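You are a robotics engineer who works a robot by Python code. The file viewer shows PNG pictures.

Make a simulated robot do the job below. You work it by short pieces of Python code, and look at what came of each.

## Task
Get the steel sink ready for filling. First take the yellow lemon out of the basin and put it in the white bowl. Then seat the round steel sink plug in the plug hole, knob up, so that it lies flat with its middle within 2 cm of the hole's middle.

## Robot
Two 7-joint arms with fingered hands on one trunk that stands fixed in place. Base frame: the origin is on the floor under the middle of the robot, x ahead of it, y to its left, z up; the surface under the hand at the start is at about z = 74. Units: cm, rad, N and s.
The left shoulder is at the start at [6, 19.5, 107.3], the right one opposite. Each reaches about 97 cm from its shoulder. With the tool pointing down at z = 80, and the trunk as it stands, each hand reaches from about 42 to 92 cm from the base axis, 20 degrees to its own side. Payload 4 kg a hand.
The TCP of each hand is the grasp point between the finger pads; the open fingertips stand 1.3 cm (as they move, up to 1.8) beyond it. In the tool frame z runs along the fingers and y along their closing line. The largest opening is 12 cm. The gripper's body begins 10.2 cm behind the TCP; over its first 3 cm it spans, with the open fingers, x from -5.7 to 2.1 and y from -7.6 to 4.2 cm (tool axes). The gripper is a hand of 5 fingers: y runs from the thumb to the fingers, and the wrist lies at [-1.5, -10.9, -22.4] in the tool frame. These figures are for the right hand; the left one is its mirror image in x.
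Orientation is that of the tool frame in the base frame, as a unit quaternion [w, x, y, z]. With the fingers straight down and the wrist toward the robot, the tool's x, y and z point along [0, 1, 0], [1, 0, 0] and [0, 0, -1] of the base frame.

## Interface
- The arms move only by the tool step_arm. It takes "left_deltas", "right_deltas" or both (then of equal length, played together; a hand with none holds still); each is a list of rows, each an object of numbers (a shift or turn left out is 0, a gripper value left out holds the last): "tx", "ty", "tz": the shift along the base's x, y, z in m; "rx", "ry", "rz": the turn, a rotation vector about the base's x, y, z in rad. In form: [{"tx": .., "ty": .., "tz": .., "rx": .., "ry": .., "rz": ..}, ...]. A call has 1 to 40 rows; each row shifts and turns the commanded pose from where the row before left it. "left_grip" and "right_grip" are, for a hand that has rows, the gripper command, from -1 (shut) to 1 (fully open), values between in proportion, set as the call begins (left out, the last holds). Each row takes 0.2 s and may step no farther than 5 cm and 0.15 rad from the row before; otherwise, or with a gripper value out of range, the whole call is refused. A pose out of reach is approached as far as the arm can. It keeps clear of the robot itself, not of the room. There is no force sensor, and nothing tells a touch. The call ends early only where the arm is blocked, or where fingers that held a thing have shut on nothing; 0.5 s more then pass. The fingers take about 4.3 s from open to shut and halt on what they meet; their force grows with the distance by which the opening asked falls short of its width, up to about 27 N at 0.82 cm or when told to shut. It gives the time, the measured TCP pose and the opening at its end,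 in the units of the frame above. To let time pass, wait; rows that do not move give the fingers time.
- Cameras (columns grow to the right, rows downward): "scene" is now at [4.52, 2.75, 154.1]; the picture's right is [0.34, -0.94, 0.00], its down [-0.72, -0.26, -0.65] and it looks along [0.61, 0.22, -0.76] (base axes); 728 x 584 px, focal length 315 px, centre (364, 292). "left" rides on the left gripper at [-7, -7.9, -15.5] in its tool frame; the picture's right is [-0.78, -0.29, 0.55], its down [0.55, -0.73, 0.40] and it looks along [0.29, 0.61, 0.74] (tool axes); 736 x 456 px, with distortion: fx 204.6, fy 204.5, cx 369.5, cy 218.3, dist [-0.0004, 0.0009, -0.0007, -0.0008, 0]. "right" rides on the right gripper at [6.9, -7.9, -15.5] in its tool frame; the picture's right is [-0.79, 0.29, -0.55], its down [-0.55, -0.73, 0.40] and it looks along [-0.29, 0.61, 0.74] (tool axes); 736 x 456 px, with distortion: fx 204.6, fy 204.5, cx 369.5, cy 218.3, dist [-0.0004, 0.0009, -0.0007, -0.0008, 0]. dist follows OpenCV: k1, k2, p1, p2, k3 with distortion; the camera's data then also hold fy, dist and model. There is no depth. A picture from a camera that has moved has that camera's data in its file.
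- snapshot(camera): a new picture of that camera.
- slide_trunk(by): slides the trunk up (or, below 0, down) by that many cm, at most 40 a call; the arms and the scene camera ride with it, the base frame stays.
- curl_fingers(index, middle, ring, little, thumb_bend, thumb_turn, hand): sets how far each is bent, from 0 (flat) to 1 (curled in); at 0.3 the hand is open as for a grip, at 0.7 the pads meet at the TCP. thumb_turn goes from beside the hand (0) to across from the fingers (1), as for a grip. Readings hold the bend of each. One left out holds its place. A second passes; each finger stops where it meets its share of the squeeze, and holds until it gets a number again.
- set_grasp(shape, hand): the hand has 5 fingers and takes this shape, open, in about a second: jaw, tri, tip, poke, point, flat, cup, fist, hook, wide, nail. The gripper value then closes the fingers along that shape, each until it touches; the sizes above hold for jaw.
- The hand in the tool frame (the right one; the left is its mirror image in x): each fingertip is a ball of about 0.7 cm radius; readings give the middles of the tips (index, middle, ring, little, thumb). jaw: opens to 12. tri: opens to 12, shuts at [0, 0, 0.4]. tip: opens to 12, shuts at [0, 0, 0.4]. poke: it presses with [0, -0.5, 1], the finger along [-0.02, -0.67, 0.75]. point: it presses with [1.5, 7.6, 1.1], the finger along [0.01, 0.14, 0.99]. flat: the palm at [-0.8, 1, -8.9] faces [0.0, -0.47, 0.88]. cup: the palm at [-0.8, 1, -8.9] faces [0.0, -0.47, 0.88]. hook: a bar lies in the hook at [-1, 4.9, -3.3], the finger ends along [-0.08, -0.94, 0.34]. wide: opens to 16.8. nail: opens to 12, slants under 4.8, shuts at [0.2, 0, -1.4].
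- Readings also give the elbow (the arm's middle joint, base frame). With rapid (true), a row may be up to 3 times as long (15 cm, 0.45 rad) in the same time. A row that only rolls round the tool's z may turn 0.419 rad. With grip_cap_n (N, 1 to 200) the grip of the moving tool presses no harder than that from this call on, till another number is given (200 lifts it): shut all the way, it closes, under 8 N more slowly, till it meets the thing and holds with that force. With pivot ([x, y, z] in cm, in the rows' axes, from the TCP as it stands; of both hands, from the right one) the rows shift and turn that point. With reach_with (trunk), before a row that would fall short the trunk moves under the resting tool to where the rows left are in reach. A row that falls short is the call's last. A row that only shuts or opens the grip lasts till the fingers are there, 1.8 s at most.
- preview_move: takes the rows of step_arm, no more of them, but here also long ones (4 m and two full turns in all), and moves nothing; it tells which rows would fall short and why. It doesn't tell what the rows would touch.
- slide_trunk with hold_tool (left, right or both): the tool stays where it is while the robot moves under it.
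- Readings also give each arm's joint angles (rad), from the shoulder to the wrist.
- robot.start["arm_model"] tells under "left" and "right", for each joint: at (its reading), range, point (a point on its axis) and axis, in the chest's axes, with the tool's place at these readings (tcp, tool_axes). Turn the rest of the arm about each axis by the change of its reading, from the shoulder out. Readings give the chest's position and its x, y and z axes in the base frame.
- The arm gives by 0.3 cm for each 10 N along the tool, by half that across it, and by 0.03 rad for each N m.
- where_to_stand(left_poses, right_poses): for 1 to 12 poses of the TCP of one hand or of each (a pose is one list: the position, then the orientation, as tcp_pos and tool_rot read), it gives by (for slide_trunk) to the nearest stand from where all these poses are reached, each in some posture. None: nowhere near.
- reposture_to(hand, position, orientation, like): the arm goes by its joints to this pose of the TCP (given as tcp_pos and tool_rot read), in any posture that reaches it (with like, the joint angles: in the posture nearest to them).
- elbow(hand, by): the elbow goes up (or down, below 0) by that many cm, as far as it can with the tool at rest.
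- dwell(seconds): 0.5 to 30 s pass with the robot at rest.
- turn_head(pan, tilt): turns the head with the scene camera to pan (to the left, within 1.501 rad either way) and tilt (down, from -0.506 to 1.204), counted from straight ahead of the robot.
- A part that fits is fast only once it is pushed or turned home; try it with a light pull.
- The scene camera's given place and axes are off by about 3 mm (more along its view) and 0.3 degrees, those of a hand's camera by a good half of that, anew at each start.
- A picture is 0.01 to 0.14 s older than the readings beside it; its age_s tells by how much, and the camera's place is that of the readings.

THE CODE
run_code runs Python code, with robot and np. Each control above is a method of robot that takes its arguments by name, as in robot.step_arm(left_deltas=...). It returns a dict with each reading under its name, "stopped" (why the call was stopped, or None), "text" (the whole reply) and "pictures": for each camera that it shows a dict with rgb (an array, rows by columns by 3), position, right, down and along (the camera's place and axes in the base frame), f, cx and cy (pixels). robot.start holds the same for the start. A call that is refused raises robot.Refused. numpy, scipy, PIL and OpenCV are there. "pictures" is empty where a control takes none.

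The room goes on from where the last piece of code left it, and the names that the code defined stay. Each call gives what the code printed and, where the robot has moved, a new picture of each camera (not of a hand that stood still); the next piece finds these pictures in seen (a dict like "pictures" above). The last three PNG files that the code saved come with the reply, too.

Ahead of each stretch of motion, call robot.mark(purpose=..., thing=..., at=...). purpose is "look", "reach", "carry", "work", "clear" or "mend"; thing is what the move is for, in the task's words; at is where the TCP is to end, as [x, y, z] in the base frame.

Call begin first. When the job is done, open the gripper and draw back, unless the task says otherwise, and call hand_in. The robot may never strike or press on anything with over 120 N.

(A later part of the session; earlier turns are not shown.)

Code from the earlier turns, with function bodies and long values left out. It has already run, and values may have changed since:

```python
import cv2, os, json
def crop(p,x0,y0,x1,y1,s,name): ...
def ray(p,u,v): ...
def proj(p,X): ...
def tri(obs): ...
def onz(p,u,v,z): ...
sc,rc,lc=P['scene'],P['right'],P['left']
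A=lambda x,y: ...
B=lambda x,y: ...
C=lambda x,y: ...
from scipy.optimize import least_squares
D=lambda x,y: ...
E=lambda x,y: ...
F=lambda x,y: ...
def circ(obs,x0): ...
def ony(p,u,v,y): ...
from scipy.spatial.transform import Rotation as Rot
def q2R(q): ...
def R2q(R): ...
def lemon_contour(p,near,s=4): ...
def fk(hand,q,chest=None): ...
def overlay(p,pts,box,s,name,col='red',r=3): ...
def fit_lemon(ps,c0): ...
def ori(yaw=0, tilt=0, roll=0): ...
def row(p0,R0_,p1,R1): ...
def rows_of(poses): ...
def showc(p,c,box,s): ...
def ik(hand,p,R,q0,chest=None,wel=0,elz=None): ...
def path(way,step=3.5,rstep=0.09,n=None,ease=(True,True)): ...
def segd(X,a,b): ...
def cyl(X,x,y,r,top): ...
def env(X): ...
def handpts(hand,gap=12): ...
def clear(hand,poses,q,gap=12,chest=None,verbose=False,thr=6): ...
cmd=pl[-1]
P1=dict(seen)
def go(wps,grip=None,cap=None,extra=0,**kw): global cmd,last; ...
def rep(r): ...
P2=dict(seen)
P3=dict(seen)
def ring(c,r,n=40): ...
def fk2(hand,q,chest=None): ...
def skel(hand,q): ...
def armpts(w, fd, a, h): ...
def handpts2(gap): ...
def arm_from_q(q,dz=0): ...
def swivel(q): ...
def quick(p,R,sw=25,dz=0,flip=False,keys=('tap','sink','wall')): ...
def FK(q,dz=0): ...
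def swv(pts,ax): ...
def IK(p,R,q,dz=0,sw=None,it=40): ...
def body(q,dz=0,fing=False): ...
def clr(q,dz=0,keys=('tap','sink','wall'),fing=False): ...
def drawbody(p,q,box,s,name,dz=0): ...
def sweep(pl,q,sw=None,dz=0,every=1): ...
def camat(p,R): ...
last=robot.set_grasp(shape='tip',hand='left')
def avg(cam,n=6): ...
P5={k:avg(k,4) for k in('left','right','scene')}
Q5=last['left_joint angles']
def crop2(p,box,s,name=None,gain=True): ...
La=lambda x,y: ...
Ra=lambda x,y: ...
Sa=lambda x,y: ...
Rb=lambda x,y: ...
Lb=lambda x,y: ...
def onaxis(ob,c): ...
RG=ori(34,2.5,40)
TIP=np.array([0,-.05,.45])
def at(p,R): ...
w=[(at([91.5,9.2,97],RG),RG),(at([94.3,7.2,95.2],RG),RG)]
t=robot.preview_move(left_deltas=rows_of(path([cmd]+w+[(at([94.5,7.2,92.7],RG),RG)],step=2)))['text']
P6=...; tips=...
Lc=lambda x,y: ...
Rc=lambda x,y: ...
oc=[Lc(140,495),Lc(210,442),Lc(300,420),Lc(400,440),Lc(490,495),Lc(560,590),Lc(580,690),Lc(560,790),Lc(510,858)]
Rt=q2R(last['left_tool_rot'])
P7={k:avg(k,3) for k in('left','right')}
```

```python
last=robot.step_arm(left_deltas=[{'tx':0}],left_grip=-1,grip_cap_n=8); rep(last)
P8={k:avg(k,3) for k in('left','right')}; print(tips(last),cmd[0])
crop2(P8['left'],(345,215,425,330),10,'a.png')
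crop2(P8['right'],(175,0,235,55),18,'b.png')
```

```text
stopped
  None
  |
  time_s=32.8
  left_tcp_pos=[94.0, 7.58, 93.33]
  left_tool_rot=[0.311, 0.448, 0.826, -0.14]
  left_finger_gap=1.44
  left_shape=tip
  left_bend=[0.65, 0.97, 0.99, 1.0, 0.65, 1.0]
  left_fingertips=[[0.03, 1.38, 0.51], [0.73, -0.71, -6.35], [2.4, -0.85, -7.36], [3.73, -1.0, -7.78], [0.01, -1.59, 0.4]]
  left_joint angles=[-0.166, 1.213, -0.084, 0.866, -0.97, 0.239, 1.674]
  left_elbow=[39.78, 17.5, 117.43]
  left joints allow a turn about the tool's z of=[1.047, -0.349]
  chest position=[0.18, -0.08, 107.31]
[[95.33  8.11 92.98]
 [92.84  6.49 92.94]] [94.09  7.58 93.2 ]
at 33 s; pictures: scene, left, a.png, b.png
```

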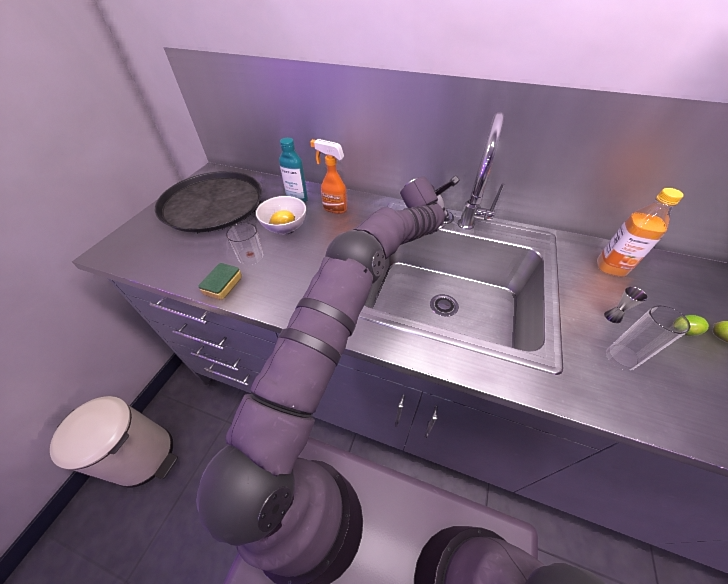

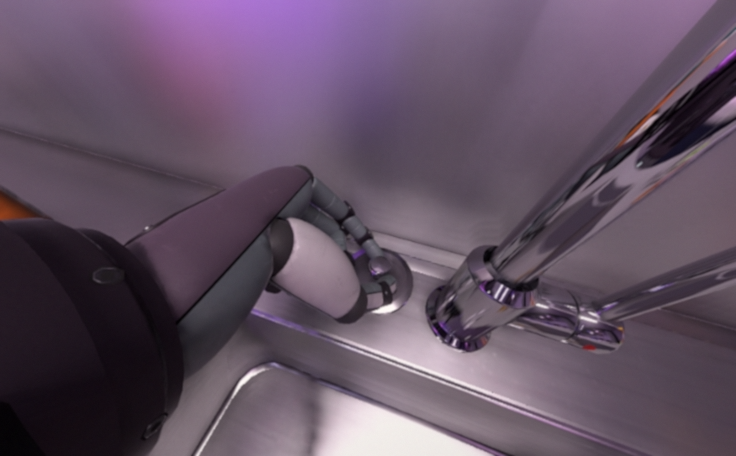

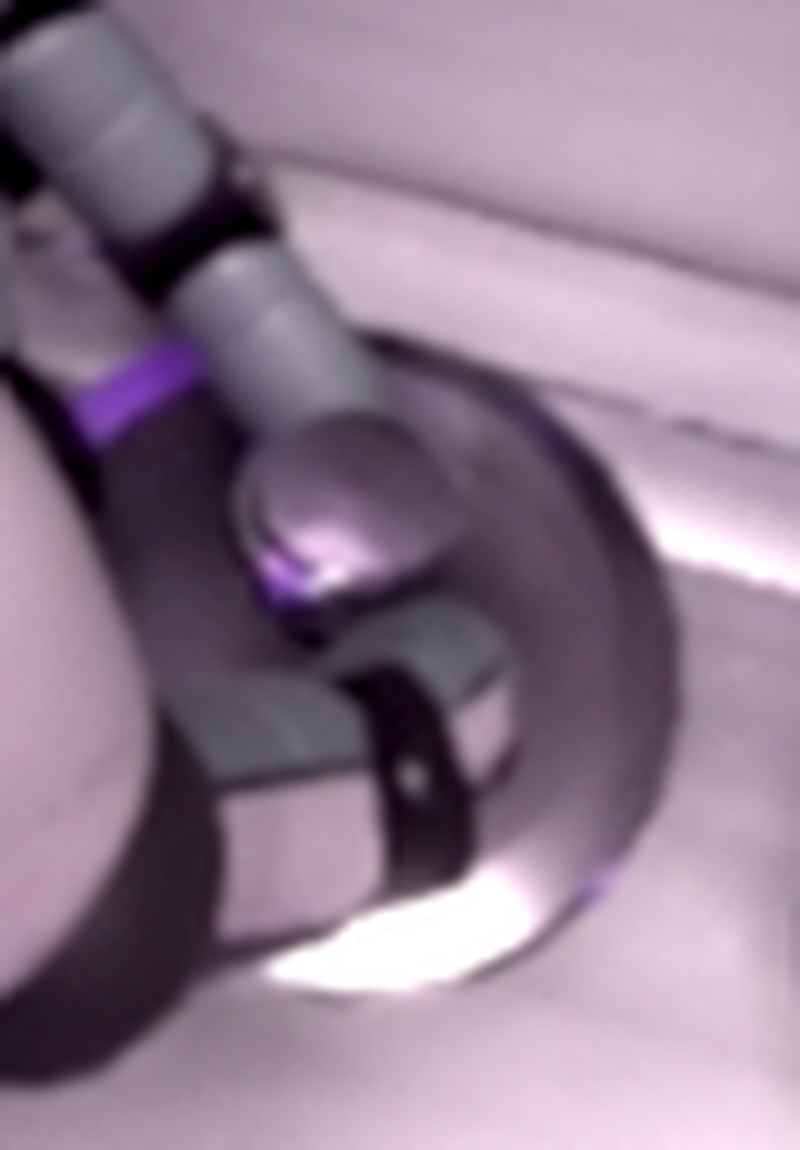

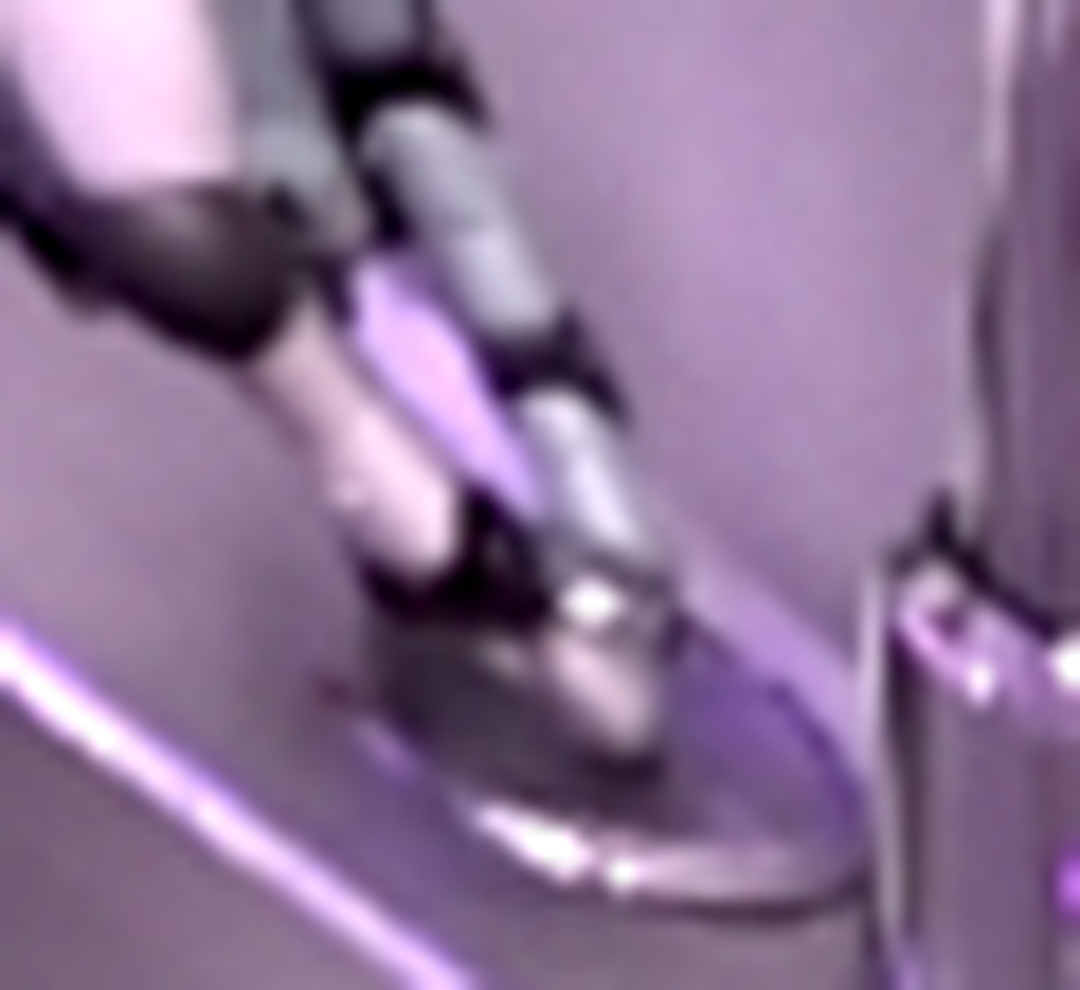

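```python
Q8=last['left_joint angles']; G0=cmd[0].copy()
HC=np.array([72.3,-.2])
def plan(yaw,tilt,roll):
    Rf=ori(yaw,tilt,roll); off=Rf@RG.T@(G0-np.array([94.2,7.25,91.0])); e=np.r_[HC,74.1]+off
    m=lambda s:ori(34+(yaw-34)*s,2.5+(tilt-2.5)*s,40+(roll-40)*s)
    return [(G0+[-.3,.15,2.2],RG),([86,7.5,95.5],m(.2)),([78,4,92],m(.6)),(e+[1,.5,8],m(1)),(e,Rf)]
for tilt,roll in [(2.5,40),(2.5,36),(0,36),(2.5,32),(0,32)]:
  for yaw in (-20,-12,-5,2,10,18):
    q=np.array(Q8); mt=9;ms=9
    for p,R in path([cmd]+plan(yaw,tilt,roll),step=2):
        q,e=IK(p,R,q); mt=min(mt,clr(q,0,('tap',))[0]); ms=min(ms,clr(q,0,('sink',))[0])
    pts,ax=FK(q)[2:]
    print(tilt,roll,yaw,q,round(swv(pts,ax)),'tap',mt,'sink',ms,clr(q,0,('sink',)),pts[5],pts[5]-6.2*ax[5])
```

```text
2.5 40 -20 [ 0.15  1.17  0.07  1.42 -1.84 -0.48  1.63] 25 tap 4.3 sink -1.6 (-1.6, 'sink', 'wrist') [66.96 18.63 91.99] [61.72 18.28 88.69]
2.5 40 -12 [-0.04  1.12 -0.11  1.56 -1.31 -0.51  1.37] 15 tap 4.3 sink -0.8 (-0.8, 'sink', 'wrist') [64.39 17.7  91.99] [59.05 15.46 89.78]
2.5 40 -5 [-0.24  1.14 -0.32  1.62 -0.98 -0.6   1.31] 3 tap 4.0 sink 0.3 (0.3, 'sink', 'wrist') [62.26 16.61 91.99] [57.27 13.51 90.02]
2.5 40 2 [-0.41  1.18 -0.48  1.68 -0.73 -0.67  1.34] -6 tap 3.6 sink -0.6 (-0.6, 'sink', 'fore') [60.29 15.26 91.99] [55.68 11.66 89.93]
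2.5 40 10 [-0.57  1.26 -0.62  1.72 -0.5  -0.7   1.41] -16 tap 3.1 sink -2.1 (-2.1, 'sink', 'fore') [58.26 13.44 91.99] [54.09  9.51 89.61]
2.5 40 18 [-0.71  1.35 -0.74  1.74 -0.31 -0.69  1.51] -25 tap 2.5 sink -3.2 (-3.2, 'sink', 'fore') [56.49 11.35 91.99] [52.73  7.32 89.15]
2.5 36 -20 [ 0.17  1.15  0.14  1.46 -1.87 -0.37  1.6 ] 29 tap 4.3 sink 0.0 (0.0, 'sink', 'fore') [66.47 17.41 93.05] [61.24 17.11 89.73]
2.5 36 -12 [-0.06  1.1  -0.09  1.58 -1.25 -0.43  1.28] 16 tap 4.1 sink 1.0 (1.0, 'sink', 'wrist') [64.07 16.42 93.05] [58.78 13.94 90.99]
2.5 36 -5 [-0.29  1.13 -0.35  1.63 -0.93 -0.55  1.27] 2 tap 3.6 sink 1.1 (1.1, 'sink', 'fore') [62.1  15.3  93.05] [57.16 12.15 91.03]
2.5 36 2 [-0.46  1.19 -0.52  1.68 -0.7  -0.61  1.32] -8 tap 3.1 sink -0.1 (-0.1, 'sink', 'fore') [60.29 13.94 93.05] [55.71 10.41 90.82]
2.5 36 10 [-0.62  1.27 -0.66  1.71 -0.49 -0.63  1.41] -18 tap 2.6 sink -1.4 (-1.4, 'sink', 'fore') [58.44 12.13 93.05] [54.24  8.39 90.43]
2.5 36 18 [-0.76  1.37 -0.77  1.73 -0.32 -0.61  1.54] -27 tap 2.1 sink -2.6 (-2.6, 'sink', 'fore') [56.86 10.08 93.05] [53.01  6.34 89.95]
0 36 -20 [ 0.54  1.38  0.95  1.42 -1.2   0.41  0.48] 76 tap 4.3 sink 0.7 (0.7, 'sink', 'wrist') [67.24 17.12 93.53] [63.24 12.76 95.38]
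0 36 -12 [ 0.15  1.11  0.19  1.55 -1.49 -0.22  1.35] 31 tap 4.1 sink 1.5 (1.5, 'sink', 'wrist') [64.89 16.25 93.53] [59.49 14.09 91.39]
0 36 -5 [-0.21  1.1  -0.23  1.61 -1.03 -0.44  1.3 ] 8 tap 3.6 sink 1.9 (1.9, 'sink', 'fore') [62.94 15.22 93.53] [57.89 12.19 91.61]
0 36 2 [-0.41  1.16 -0.45  1.66 -0.78 -0.53  1.35] -4 tap 3.2 sink 0.8 (0.8, 'sink', 'fore') [61.13 13.97 93.53] [56.42 10.55 91.4 ]
0 36 10 [-0.58  1.24 -0.61  1.7  -0.56 -0.58  1.44] -15 tap 2.7 sink -0.7 (-0.7, 'sink', 'fore') [59.26 12.28 93.53] [54.93  8.62 91.03]
0 36 18 [-0.72  1.33 -0.74  1.72 -0.39 -0.57  1.56] -24 tap 2.1 sink -1.9 (-1.9, 'sink', 'fore') [57.66 10.34 93.53] [53.65  6.65 90.57]
2.5 32 -20 [ 0.49  1.29  0.81  1.5  -1.31  0.27  0.63] 67 tap 4.1 sink 1.9 (1.9, 'sink', 'wrist') [65.94 16.11 94.01] [61.32 12.03 94.68]
2.5 32 -12 [-0.1   1.09 -0.09  1.59 -1.16 -0.36  1.18] 16 tap 3.6 sink 2.6 (2.6, 'sink', 'fore') [63.74 15.07 94.02] [58.54 12.28 92.13]
2.5 32 -5 [-0.35  1.13 -0.38  1.64 -0.88 -0.5   1.24] 0 tap 3.1 sink 1.4 (1.4, 'sink', 'fore') [61.94 13.92 94.02] [57.05 10.75 91.89]
2.5 32 2 [-0.52  1.2  -0.56  1.68 -0.67 -0.56  1.31] -11 tap 2.7 sink 0.1 (0.1, 'sink', 'fore') [60.3  12.55 94.02] [55.72  9.14 91.58]
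2.5 32 10 [-0.68  1.29 -0.7   1.7  -0.49 -0.57  1.43] -21 tap 2.1 sink -1.2 (-1.2, 'sink', 'fore') [58.64 10.75 94.02] [54.4   7.26 91.14]
2.5 32 18 [-0.8   1.39 -0.81  1.72 -0.34 -0.54  1.57] -30 tap 1.6 sink -2.3 (-2.3, 'sink', 'fore') [57.25  8.75 94.02] [53.29  5.37 90.65]
0 32 -20 [ 0.46  1.3   0.83  1.45 -1.21  0.34  0.56] 67 tap 4.1 sink 2.5 (2.5, 'sink', 'wrist') [66.77 15.81 94.5 ] [62.41 11.54 95.59]
0 32 -12 [ 0.12  1.1   0.22  1.57 -1.3  -0.12  1.14] 33 tap 3.6 sink 3.3 (3.3, 'sink', 'wrist') [64.61 14.89 94.5 ] [59.37 11.93 92.99]
0 32 -5 [-0.26  1.1  -0.26  1.62 -0.97 -0.39  1.25] 7 tap 3.1 sink 2.2 (2.2, 'sink', 'fore') [62.82 13.84 94.5 ] [57.83 10.73 92.53]
0 32 2 [-0.46  1.16 -0.48  1.66 -0.75 -0.48  1.34] -6 tap 2.6 sink 0.9 (0.9, 'sink', 'fore') [61.18 12.58 94.5 ] [56.47  9.28 92.18]
0 32 10 [-0.63  1.25 -0.65  1.69 -0.56 -0.51  1.45] -17 tap 2.1 sink -0.4 (-0.4, 'sink', 'fore') [59.51 10.91 94.5 ] [55.12  7.5  91.75]
0 32 18 [-0.76  1.34 -0.77  1.71 -0.42 -0.5   1.59] -26 tap 1.5 sink -1.6 (-1.6, 'sink', 'fore') [58.09  9.02 94.5 ] [53.96  5.68 91.29]
at 33 s; pictures: none, as the robot has not moved
```

```python
w=plan(1,1,30)
robot.mark(purpose="carry",thing="round steel sink plug",at=[72.3,-0.2,76.4])
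go([(G0+[-.8,.2,2.2],RG)],step=.9)
P9={k:avg(k,3) for k in('left','right')}; print(tips(last),cmd[0])
crop2(P9['left'],(345,215,425,330),10,'a.png')
crop2(P9['right'],(175,0,235,55),18,'b.png')
```

```text
stopped
  None
  |
  time_s=34.6
  left_tcp_pos=[93.24, 7.85, 95.59]
  left_tool_rot=[0.311, 0.448, 0.826, -0.14]
  left_finger_gap=1.43
  left_shape=tip
  left_bend=[0.65, 1.0, 1.0, 1.0, 0.65, 1.0]
  left_fingertips=[[0.05, 1.4, 0.47], [0.83, -0.34, -7.08], [2.45, -0.63, -7.82], [3.76, -0.78, -8.35], [0.01, -1.59, 0.4]]
  left_joint angles=[-0.175, 1.143, -0.082, 0.944, -1.014, 0.241, 1.717]
  left_elbow=[39.22, 18.01, 119.64]
  left joints allow a turn about the tool's z of=[1.222, -0.349]
  chest position=[0.28, -0.16, 107.26]
[[94.56  8.43 95.26]
 [92.08  6.76 95.2 ]] [93.29  7.78 95.4 ]
at 35 s; pictures: scene, left, a.png, b.png
```

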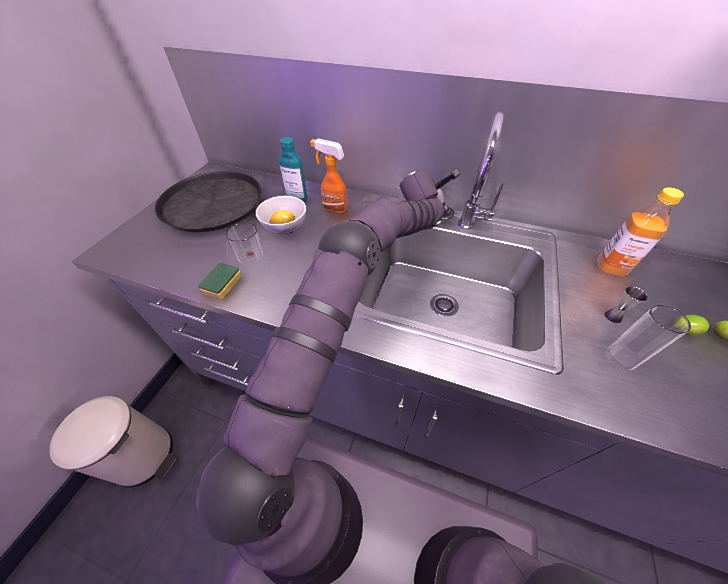

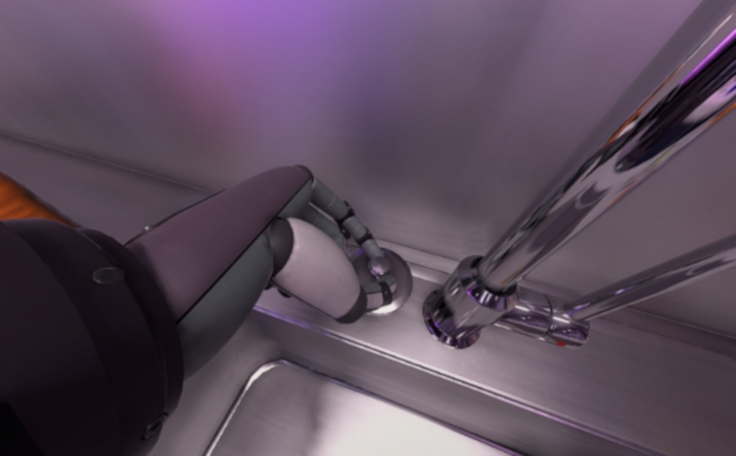

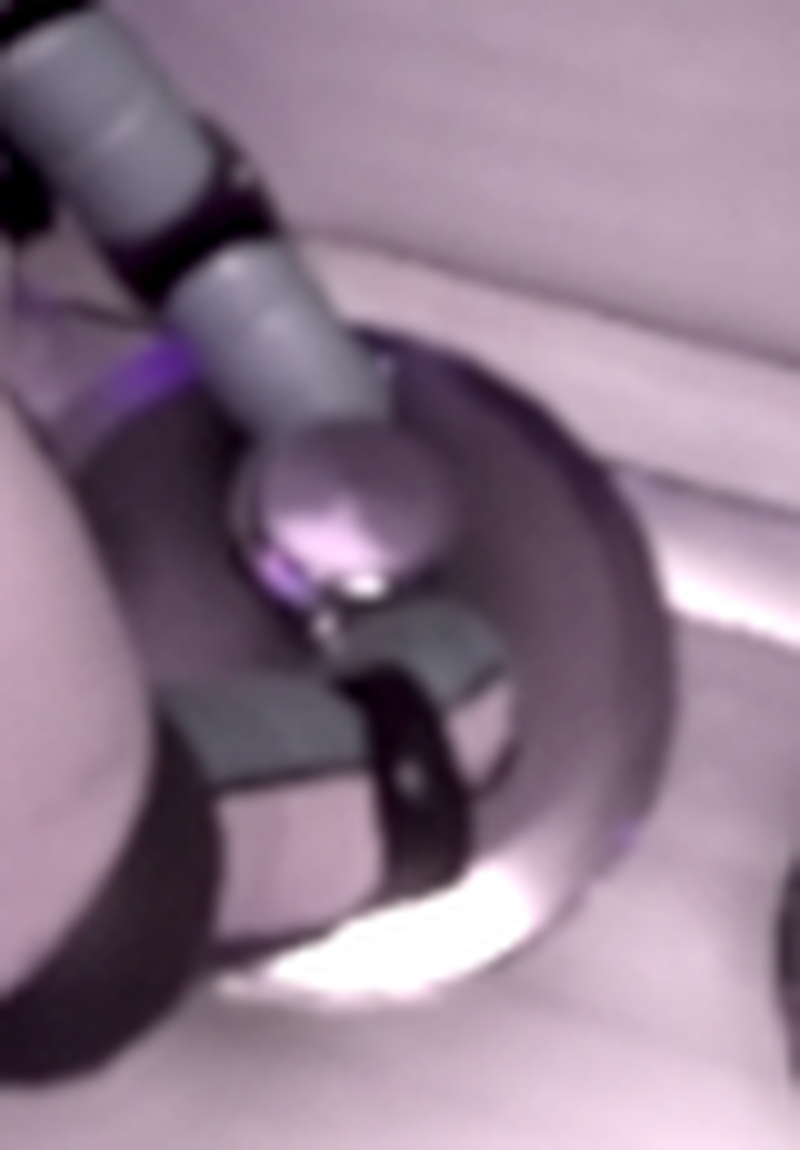

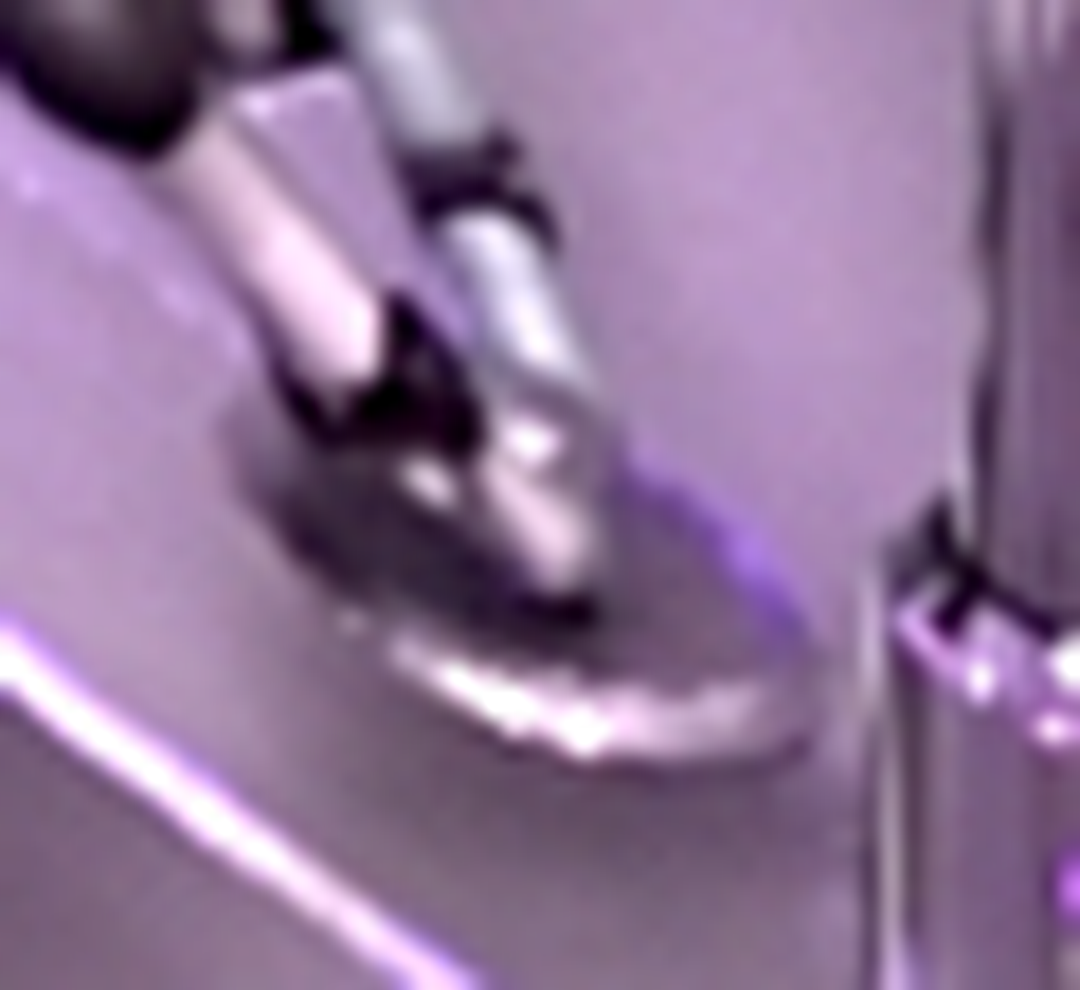

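```python
Q9=last['left_joint angles']
def darkring(p,c,s=6):
    u,v=proj(p,c)[0]; uv=proj(p,ring(c,3.6)); 
    im=cv2.resize(p['rgb'],None,fx=s,fy=s,interpolation=cv2.INTER_CUBIC).mean(2)
    m=np.zeros(im.shape,np.uint8); cv2.fillPoly(m,[((uv+.5)*s).astype(np.int32)],1)
    vals=im[m>0]; th=np.percentile(vals,5)*.6+np.percentile(vals,70)*.4
    b=((im<th)&(m>0)).astype(np.uint8)
    cn=max(cv2.findContours(b,cv2.RETR_EXTERNAL,cv2.CHAIN_APPROX_NONE)[0],key=len); cn=cv2.convexHull(cn)[:,0]
    return [(p,*((x+.5)/s-.5)) for x in cn]
for nm,p in [('P2 left',P2['left']),('rc',rc),('lc',lc),('sc',P5['scene'])]:
    ob=darkring(p,[72.3,-.2,74.1]); o=[]
    for z in (73.7,74.1,74.5):
        q=np.array([onz(*x,z) for x in ob]); o.append(least_squares(lambda c:np.hypot(q[:,0]-c[0],q[:,1]-c[1])-c[2],[72,0,3],loss='soft_l1',f_scale=.1).x)
    print(nm,*o)
overlay(P2['left'],ring([72.3,-.2,74.1],4.5)+ring([72.3,-.2,74.1],2.9),(215,300,310,425),8,'a.png',r=2)
RF=ori(-11,-1,32)
E0=np.r_[72.3,-.2,74.1]+RF@RG.T@(G0-np.array([94.2,7.25,91.0])); print(E0)
w=[([86.5,7.8,95.3],ori(26,2,39.5)),([78.5,4,91],ori(7,0,36)),(E0+[.3,.1,5.5],RF)]
pl=path([cmd]+w,step=2.2,rstep=.07)
q=sweep(pl,Q9,every=2); q=sweep(path([w[-1],(E0,RF)],step=2),q)
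print(robot.preview_move(left_deltas=rows_of(pl+[(E0,RF)]))['text'])
```

```text
P2 left [72.29  0.36  3.11] [72.01  0.02  3.04] [71.73 -0.32  2.98]
rc [72.64 -0.09  2.86] [72.55 -0.07  2.84] [72.46 -0.05  2.82]
lc [72.63 -0.5   2.89] [72.42 -0.23  2.87] [72.2   0.04  2.85]
sc [72.74 -0.5   2.93] [72.4  -0.49  2.92] [72.06 -0.47  2.91]
[72.53 -0.22 76.31]
0 [93.29  7.78 95.4 ] [-0.17  1.15 -0.07  0.94 -1.01  0.24  1.71] 0.0 16 (3.6, 'tap', 'thumb') (7.5, 'sink', 'palm') (3.5, 'wall', 'fing')
2 [91.34  7.79 95.39] [-0.22  1.08 -0.18  1.09 -1.01  0.14  1.77] 0.01 11 (4.6, 'tap', 'thumb') (7.5, 'sink', 'palm') (5.3, 'wall', 'fing')
4 [87.26  7.8  95.32] [-0.29  0.97 -0.3   1.31 -0.99 -0.02  1.76] 0.0 6 (4.7, 'tap', 'cam') (8.4, 'sink', 'palm') (8.9, 'wall', 'fing')
6 [83.35  7.01 94.48] [-0.24  0.88 -0.23  1.46 -1.08 -0.09  1.7 ] 0.0 10 (4.3, 'tap', 'cam') (9.1, 'sink', 'palm') (12.1, 'wall', 'fing')
8 [80.35  5.22 92.57] [-0.14  0.85 -0.09  1.54 -1.26 -0.1   1.69] 0.01 16 (3.8, 'tap', 'cam') (9.0, 'sink', 'palm') (14.5, 'wall', 'fing')
10 [77.62  3.46 90.13] [-0.06  0.86 -0.    1.59 -1.46 -0.13  1.73] 0.01 20 (4.5, 'tap', 'cam') (8.8, 'sink', 'palm') (16.7, 'wall', 'fing')
12 [75.24  1.89 86.95] [-0.04  0.9  -0.    1.61 -1.55 -0.2   1.71] 0.0 20 (6.5, 'tap', 'cam') (8.0, 'sink', 'fore') (18.8, 'wall', 'fing')
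14 [73.49  0.51 83.53] [-0.04  0.95 -0.01  1.61 -1.59 -0.24  1.64] 0.0 20 (9.1, 'tap', 'cam') (6.4, 'sink', 'fore') (20.3, 'wall', 'fing')
16 [72.83 -0.12 81.81] [-0.03  0.98 -0.01  1.6  -1.6  -0.25  1.61] 0.0 20 (10.5, 'tap', 'cam') (5.6, 'sink', 'fore') (20.9, 'wall', 'fing')
0 [72.83 -0.12 81.81] [-0.03  0.98 -0.01  1.6  -1.6  -0.25  1.61] 0.0 20 (10.5, 'tap', 'cam') (5.6, 'sink', 'fore') (20.9, 'wall', 'fing')
1 [72.8  -0.12 81.35] [-0.03  0.99  0.    1.6  -1.58 -0.25  1.59] 0.0 21 (10.8, 'tap', 'cam') (5.3, 'sink', 'fore') (21.0, 'wall', 'fing')
2 [72.75 -0.14 80.44] [-0.02  1.01  0.02  1.6  -1.54 -0.24  1.53] 0.01 21 (11.6, 'tap', 'cam') (4.9, 'sink', 'fore') (21.0, 'wall', 'fing')
3 [72.68 -0.17 79.06] [-0.01  1.03  0.03  1.59 -1.47 -0.23  1.46] 0.0 22 (11.7, 'tap', 'fing') (4.3, 'sink', 'fore') (21.1, 'wall', 'fing')
4 [72.6  -0.19 77.69] [-0.01  1.06  0.03  1.58 -1.41 -0.23  1.39] 0.0 22 (11.8, 'tap', 'fing') (3.9, 'sink', 'fore') (21.2, 'wall', 'fing')
5 [72.55 -0.21 76.77] [-0.01  1.08  0.03  1.57 -1.37 -0.24  1.35] 0.01 22 (11.8, 'tap', 'fing') (3.6, 'sink', 'fore') (21.2, 'wall', 'fing')
6 [72.53 -0.22 76.31] [-0.01  1.09  0.02  1.57 -1.35 -0.24  1.33] 0.0 22 (11.9, 'tap', 'fing') (3.4, 'sink', 'fore') (21.2, 'wall', 'fing')
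every row is in reach
left fingertips at the last pose, as now bent (base frame): [[73.7, -0.6, 76.0], [72.9, 4.2, 82.1], [73.1, 6.0, 81.9], [73.2, 7.5, 81.6], [70.8, -0.1, 76.2]]
at 35 s; pictures: scene, a.png
```

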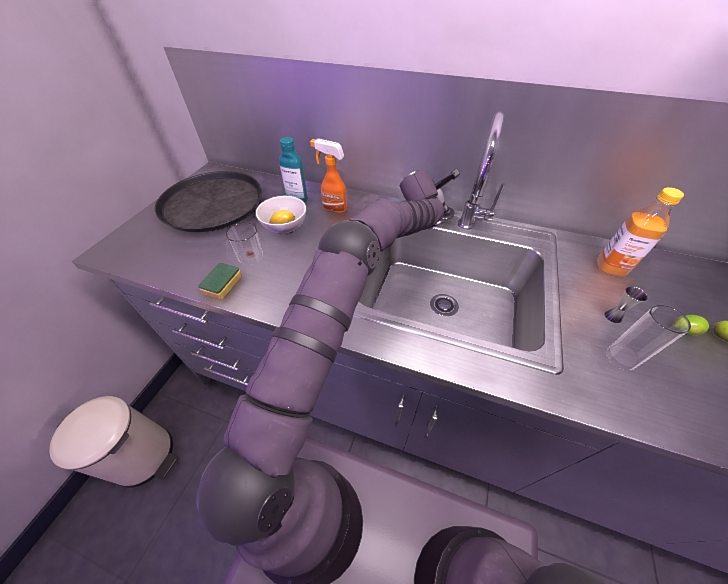

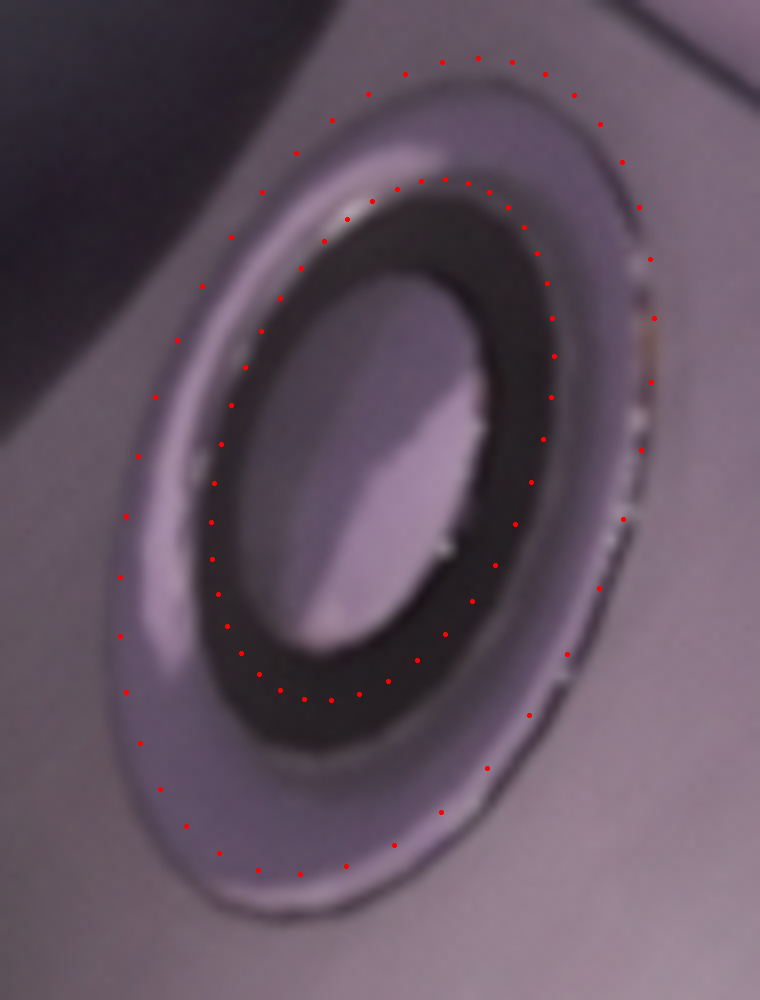

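```python
w=[([86.5,7.9,95.2],ori(26,2,39.5)),([78.5,4.3,90.7],ori(7,0,36)),(E0+[.1,.2,5.0],RF)]
go(w,step=2.2,rstep=.07)
Q10=last['left_joint angles']
P10={k:avg(k,3) for k in('left','right','scene')}; print(tips(last),cmd[0])
q=sweep(path([cmd,(E0,RF)],step=2),Q10,every=2)
crop2(P10['left'],(325,215,435,350),8,'a.png')
crop2(P10['right'],(120,80,230,180),10,'b.png')
crop2(P10['scene'],(330,190,520,350),6,'c.png',gain=False)
```

```text
stopped
  None
  |
  time_s=38.2
  left_tcp_pos=[72.44, -0.01, 81.6]
  left_tool_rot=[0.167, 0.74, 0.613, -0.219]
  left_finger_gap=1.42
  left_shape=tip
  left_bend=[0.64, 1.0, 1.0, 1.0, 0.64, 1.0]
  left_fingertips=[[0.03, 1.47, 0.57], [0.83, -0.34, -7.08], [2.45, -0.63, -7.82], [3.76, -0.78, -8.35], [0.0, -1.51, 0.31]]
  left_joint angles=[-0.044, 0.977, -0.016, 1.618, -1.555, -0.257, 1.571]
  left_elbow=[37.23, 23.85, 123.59]
  left joints allow a turn about the tool's z of=[1.396, -0.175]
  chest position=[0.25, -0.15, 107.31]
[[73.82 -0.56 81.07]
 [70.92  0.12 81.37]] [72.63 -0.02 81.31]
0 [72.63 -0.02 81.31] [-0.04  0.99 -0.02  1.61 -1.55 -0.26  1.57] 0.0 20 (11.0, 'tap', 'cam') (5.2, 'sink', 'fore') (21.1, 'wall', 'fing')
2 [72.59 -0.08 79.65] [-0.03  1.02 -0.    1.6  -1.48 -0.25  1.48] 0.01 21 (11.8, 'tap', 'fing') (4.4, 'sink', 'fore') (21.2, 'wall', 'fing')
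4 [72.54 -0.19 76.87] [-0.03  1.07 -0.    1.57 -1.37 -0.25  1.36] 0.01 21 (11.9, 'tap', 'fing') (3.6, 'sink', 'fore') (21.2, 'wall', 'fing')
5 [72.53 -0.22 76.31] [-0.03  1.09 -0.    1.57 -1.35 -0.26  1.34] 0.0 21 (11.9, 'tap', 'fing') (3.3, 'sink', 'fore') (21.2, 'wall', 'fing')
at 38 s; pictures: scene, left, a.png, b.png, c.png
```

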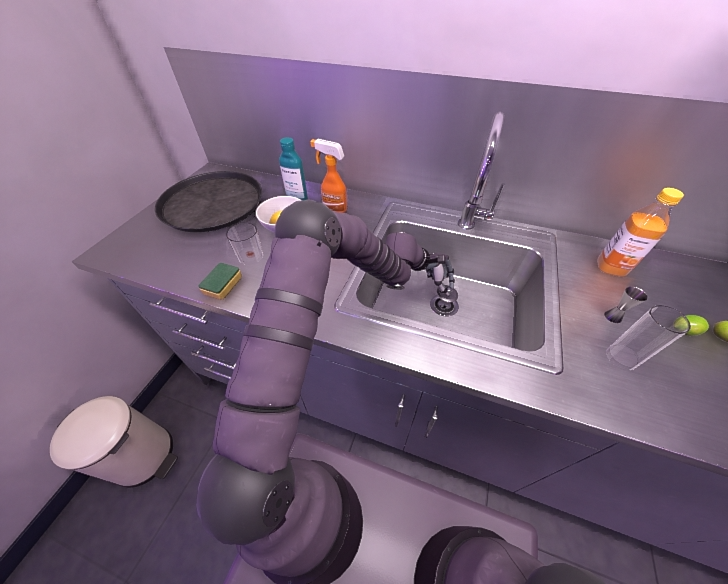

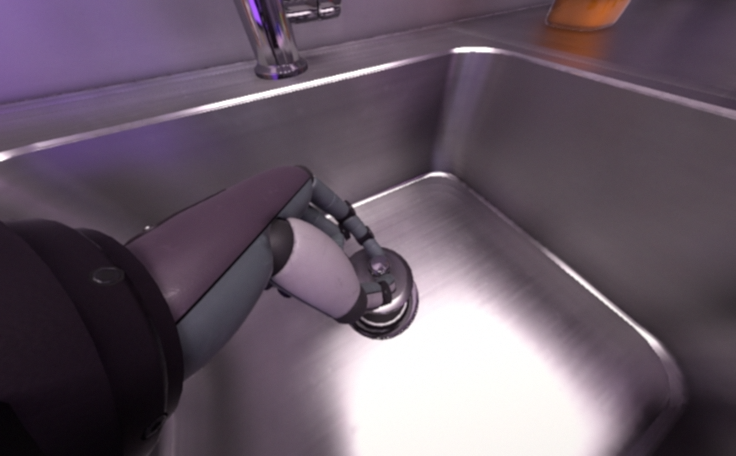

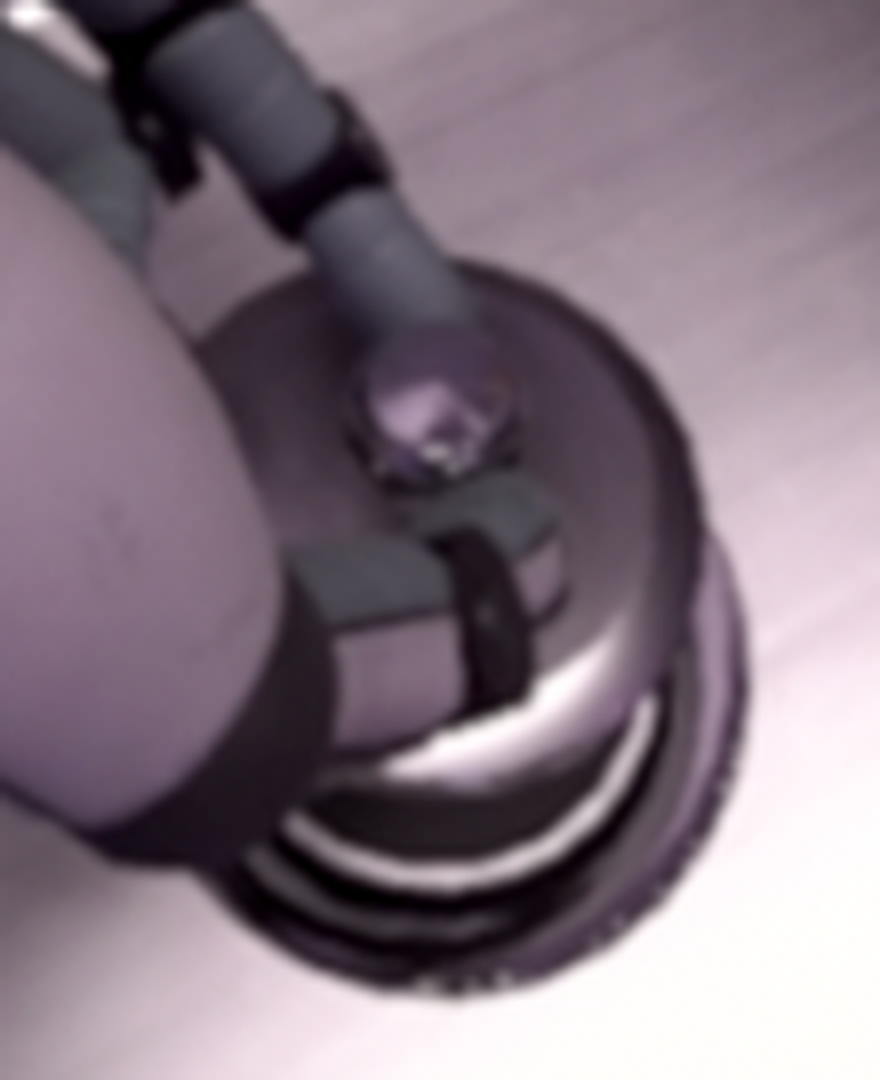

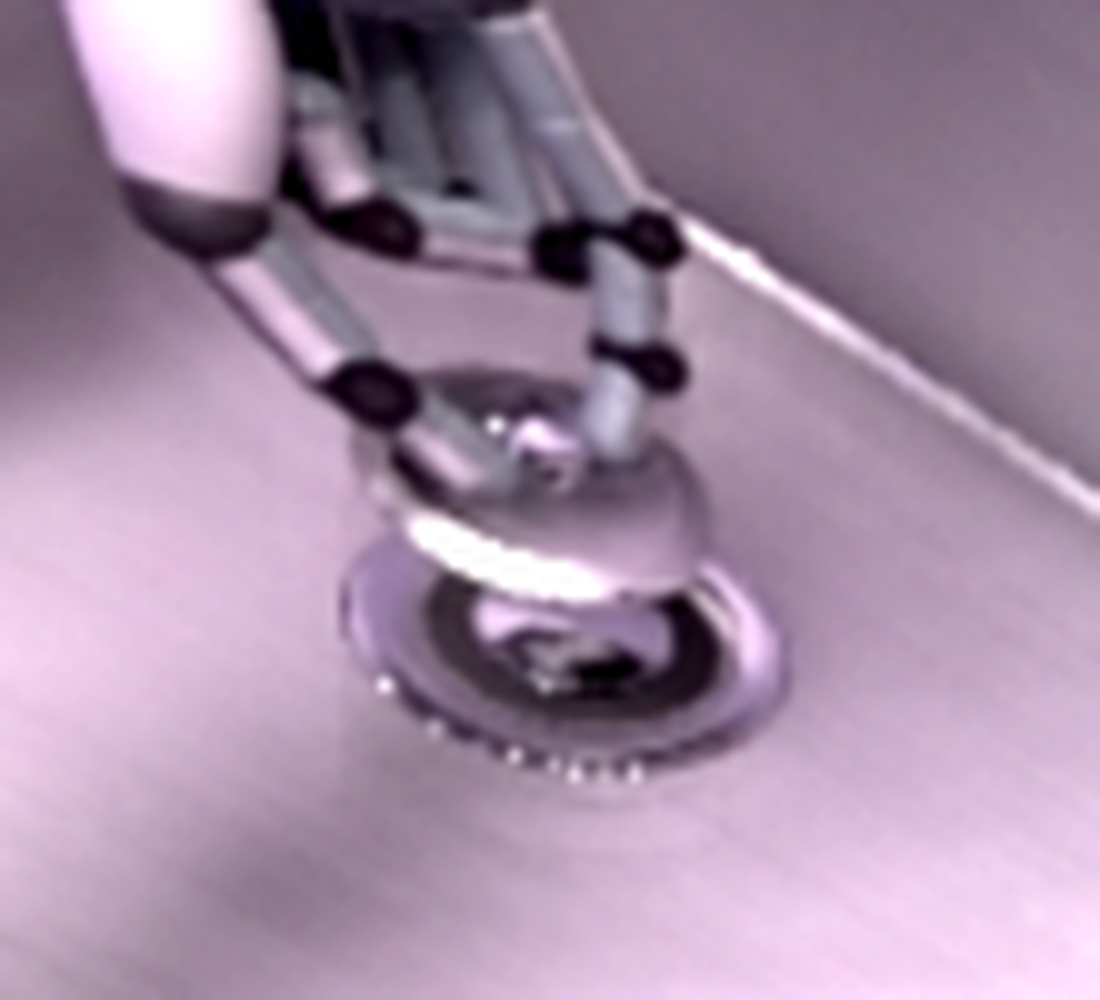

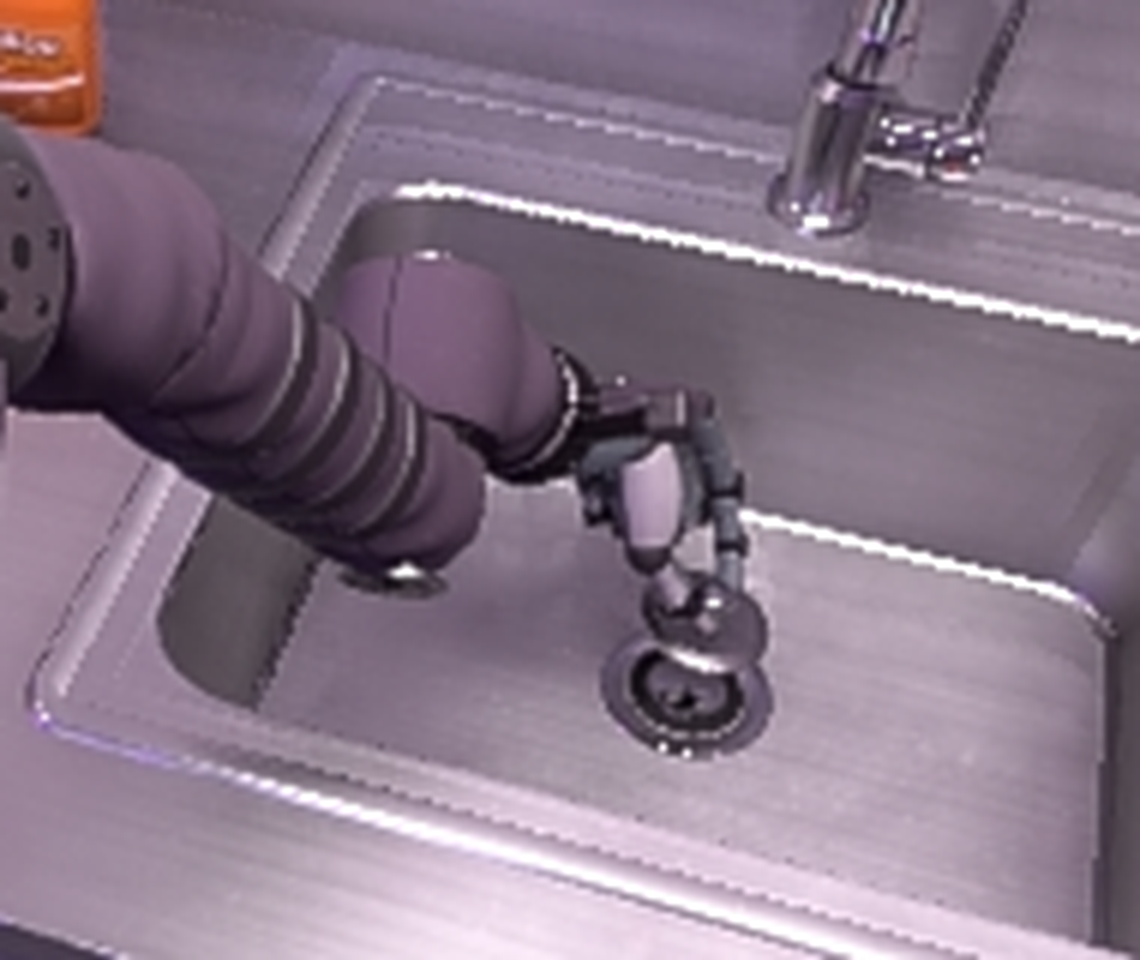

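```python
Ld=lambda x,y:(P10['left'],325+x/8-.5,215+y/8-.5)
Rd=lambda x,y:(P10['right'],120+x/10-.5,80+y/10-.5)
Sd=lambda x,y:(P10['scene'],330+x/6-.5,190+y/6-.5)
def circ3(obs,x0):
    def res(x):
        n=np.array([x[4],x[5],1]);n/=np.linalg.norm(n); out=[]
        for p,u,v in obs:
            o,d=ray(p,u,v); q=o+d*((x[:3]-o)@n)/(d@n); out.append(np.linalg.norm(q-x[:3])-x[3])
        return out
    r=least_squares(res,list(x0)+[0,0]); return r.x,np.std(r.fun)
hole=[Ld(190,870),Ld(300,960),Ld(450,1000),Ld(600,960),Ld(710,840),Ld(752,680),Ld(725,560),Rd(337,610),Rd(370,545),Rd(400,700),Rd(520,765),Rd(640,785),Rd(750,745),Rd(793,665),Rd(750,590),Sd(600,685),Sd(625,645),Sd(630,735),Sd(700,757),Sd(755,738),Sd(773,700)]
plug=[Ld(200,345),Ld(300,272),Ld(480,260),Ld(600,325),Ld(685,440),Ld(706,540),Ld(680,660),Ld(580,765),Ld(480,793),Rd(350,440),Rd(410,378),Rd(490,365),Rd(580,383),Rd(680,450),Rd(712,525),Rd(680,582),Rd(580,604),Rd(470,580),Rd(390,520),Sd(642,610),Sd(767,635),Sd(715,674),Sd(665,652),Sd(750,595),Sd(755,662)]
print(circ3(hole,[72,0,74,4.5]),circ3(plug,[72,0,79,3.5]),sep='\n')
print(circ(hole,[72,0,74,4.5]))
for ob in (hole[:7],hole[7:15],hole[15:]):
    q=np.array([onz(*x,74.1) for x in ob]); print(least_squares(lambda c:np.hypot(q[:,0]-c[0],q[:,1]-c[1])-c[2],[72,0,4]).x)
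```

```text
(array([72.41, -0.36, 73.61,  4.68,  0.09,  0.02]), np.float64(0.211685933102481))
(array([72.3 , -0.3 , 79.66,  3.29, -0.04, -0.19]), np.float64(0.1895785179284692))
(array([72.35, -0.38, 73.82,  4.59]), array([ 0.35,  0.35,  0.37,  0.31,  0.1 , -0.07, -0.25, -0.14, -0.13, -0.34, -0.1 ,  0.23,  0.1 ,  0.12,  0.02, -0.12, -0.33, -0.22, -0.29, -0.12,  0.14]))
[71.98 -0.04  4.51]
[72.29 -0.7   4.53]
[72.23 -0.49  4.45]
at 38 s; pictures: none, as the robot has not moved
```

```python
go([([72.48,0.02,76.2],ori(-11,-1,33))],step=1.1)
P11={k:avg(k,3) for k in('left','right','scene')}; print(tips(last),cmd[0],clr(np.array(last['left_joint angles'])))
crop2(P11['left'],(325,215,435,350),8,'a.png')
crop2(P11['right'],(120,80,230,180),10,'b.png')
crop2(P11['scene'],(330,190,520,350),6,'c.png',gain=False)
```

```text
stopped
  None
  |
  time_s=40.3
  left_tcp_pos=[72.22, 0.03, 76.49]
  left_tool_rot=[0.174, 0.739, 0.611, -0.224]
  left_finger_gap=1.42
  left_shape=tip
  left_bend=[0.64, 1.0, 1.0, 1.0, 0.64, 1.0]
  left_fingertips=[[0.03, 1.47, 0.57], [0.83, -0.34, -7.08], [2.45, -0.63, -7.82], [3.76, -0.78, -8.35], [0.0, -1.51, 0.31]]
  left_joint angles=[-0.016, 1.08, 0.0, 1.574, -1.349, -0.278, 1.342]
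  left_elbow=[38.93, 23.38, 119.96]
  left joints allow a turn about the tool's z of=[1.222, -1.745]
  chest position=[0.25, -0.15, 107.31]
[[73.6  -0.53 75.97]
 [70.7   0.16 76.25]] [72.48  0.02 76.2 ] (3.0, 'sink', 'wrist')
at 40 s; pictures: scene, left, a.png, b.png, c.png
```

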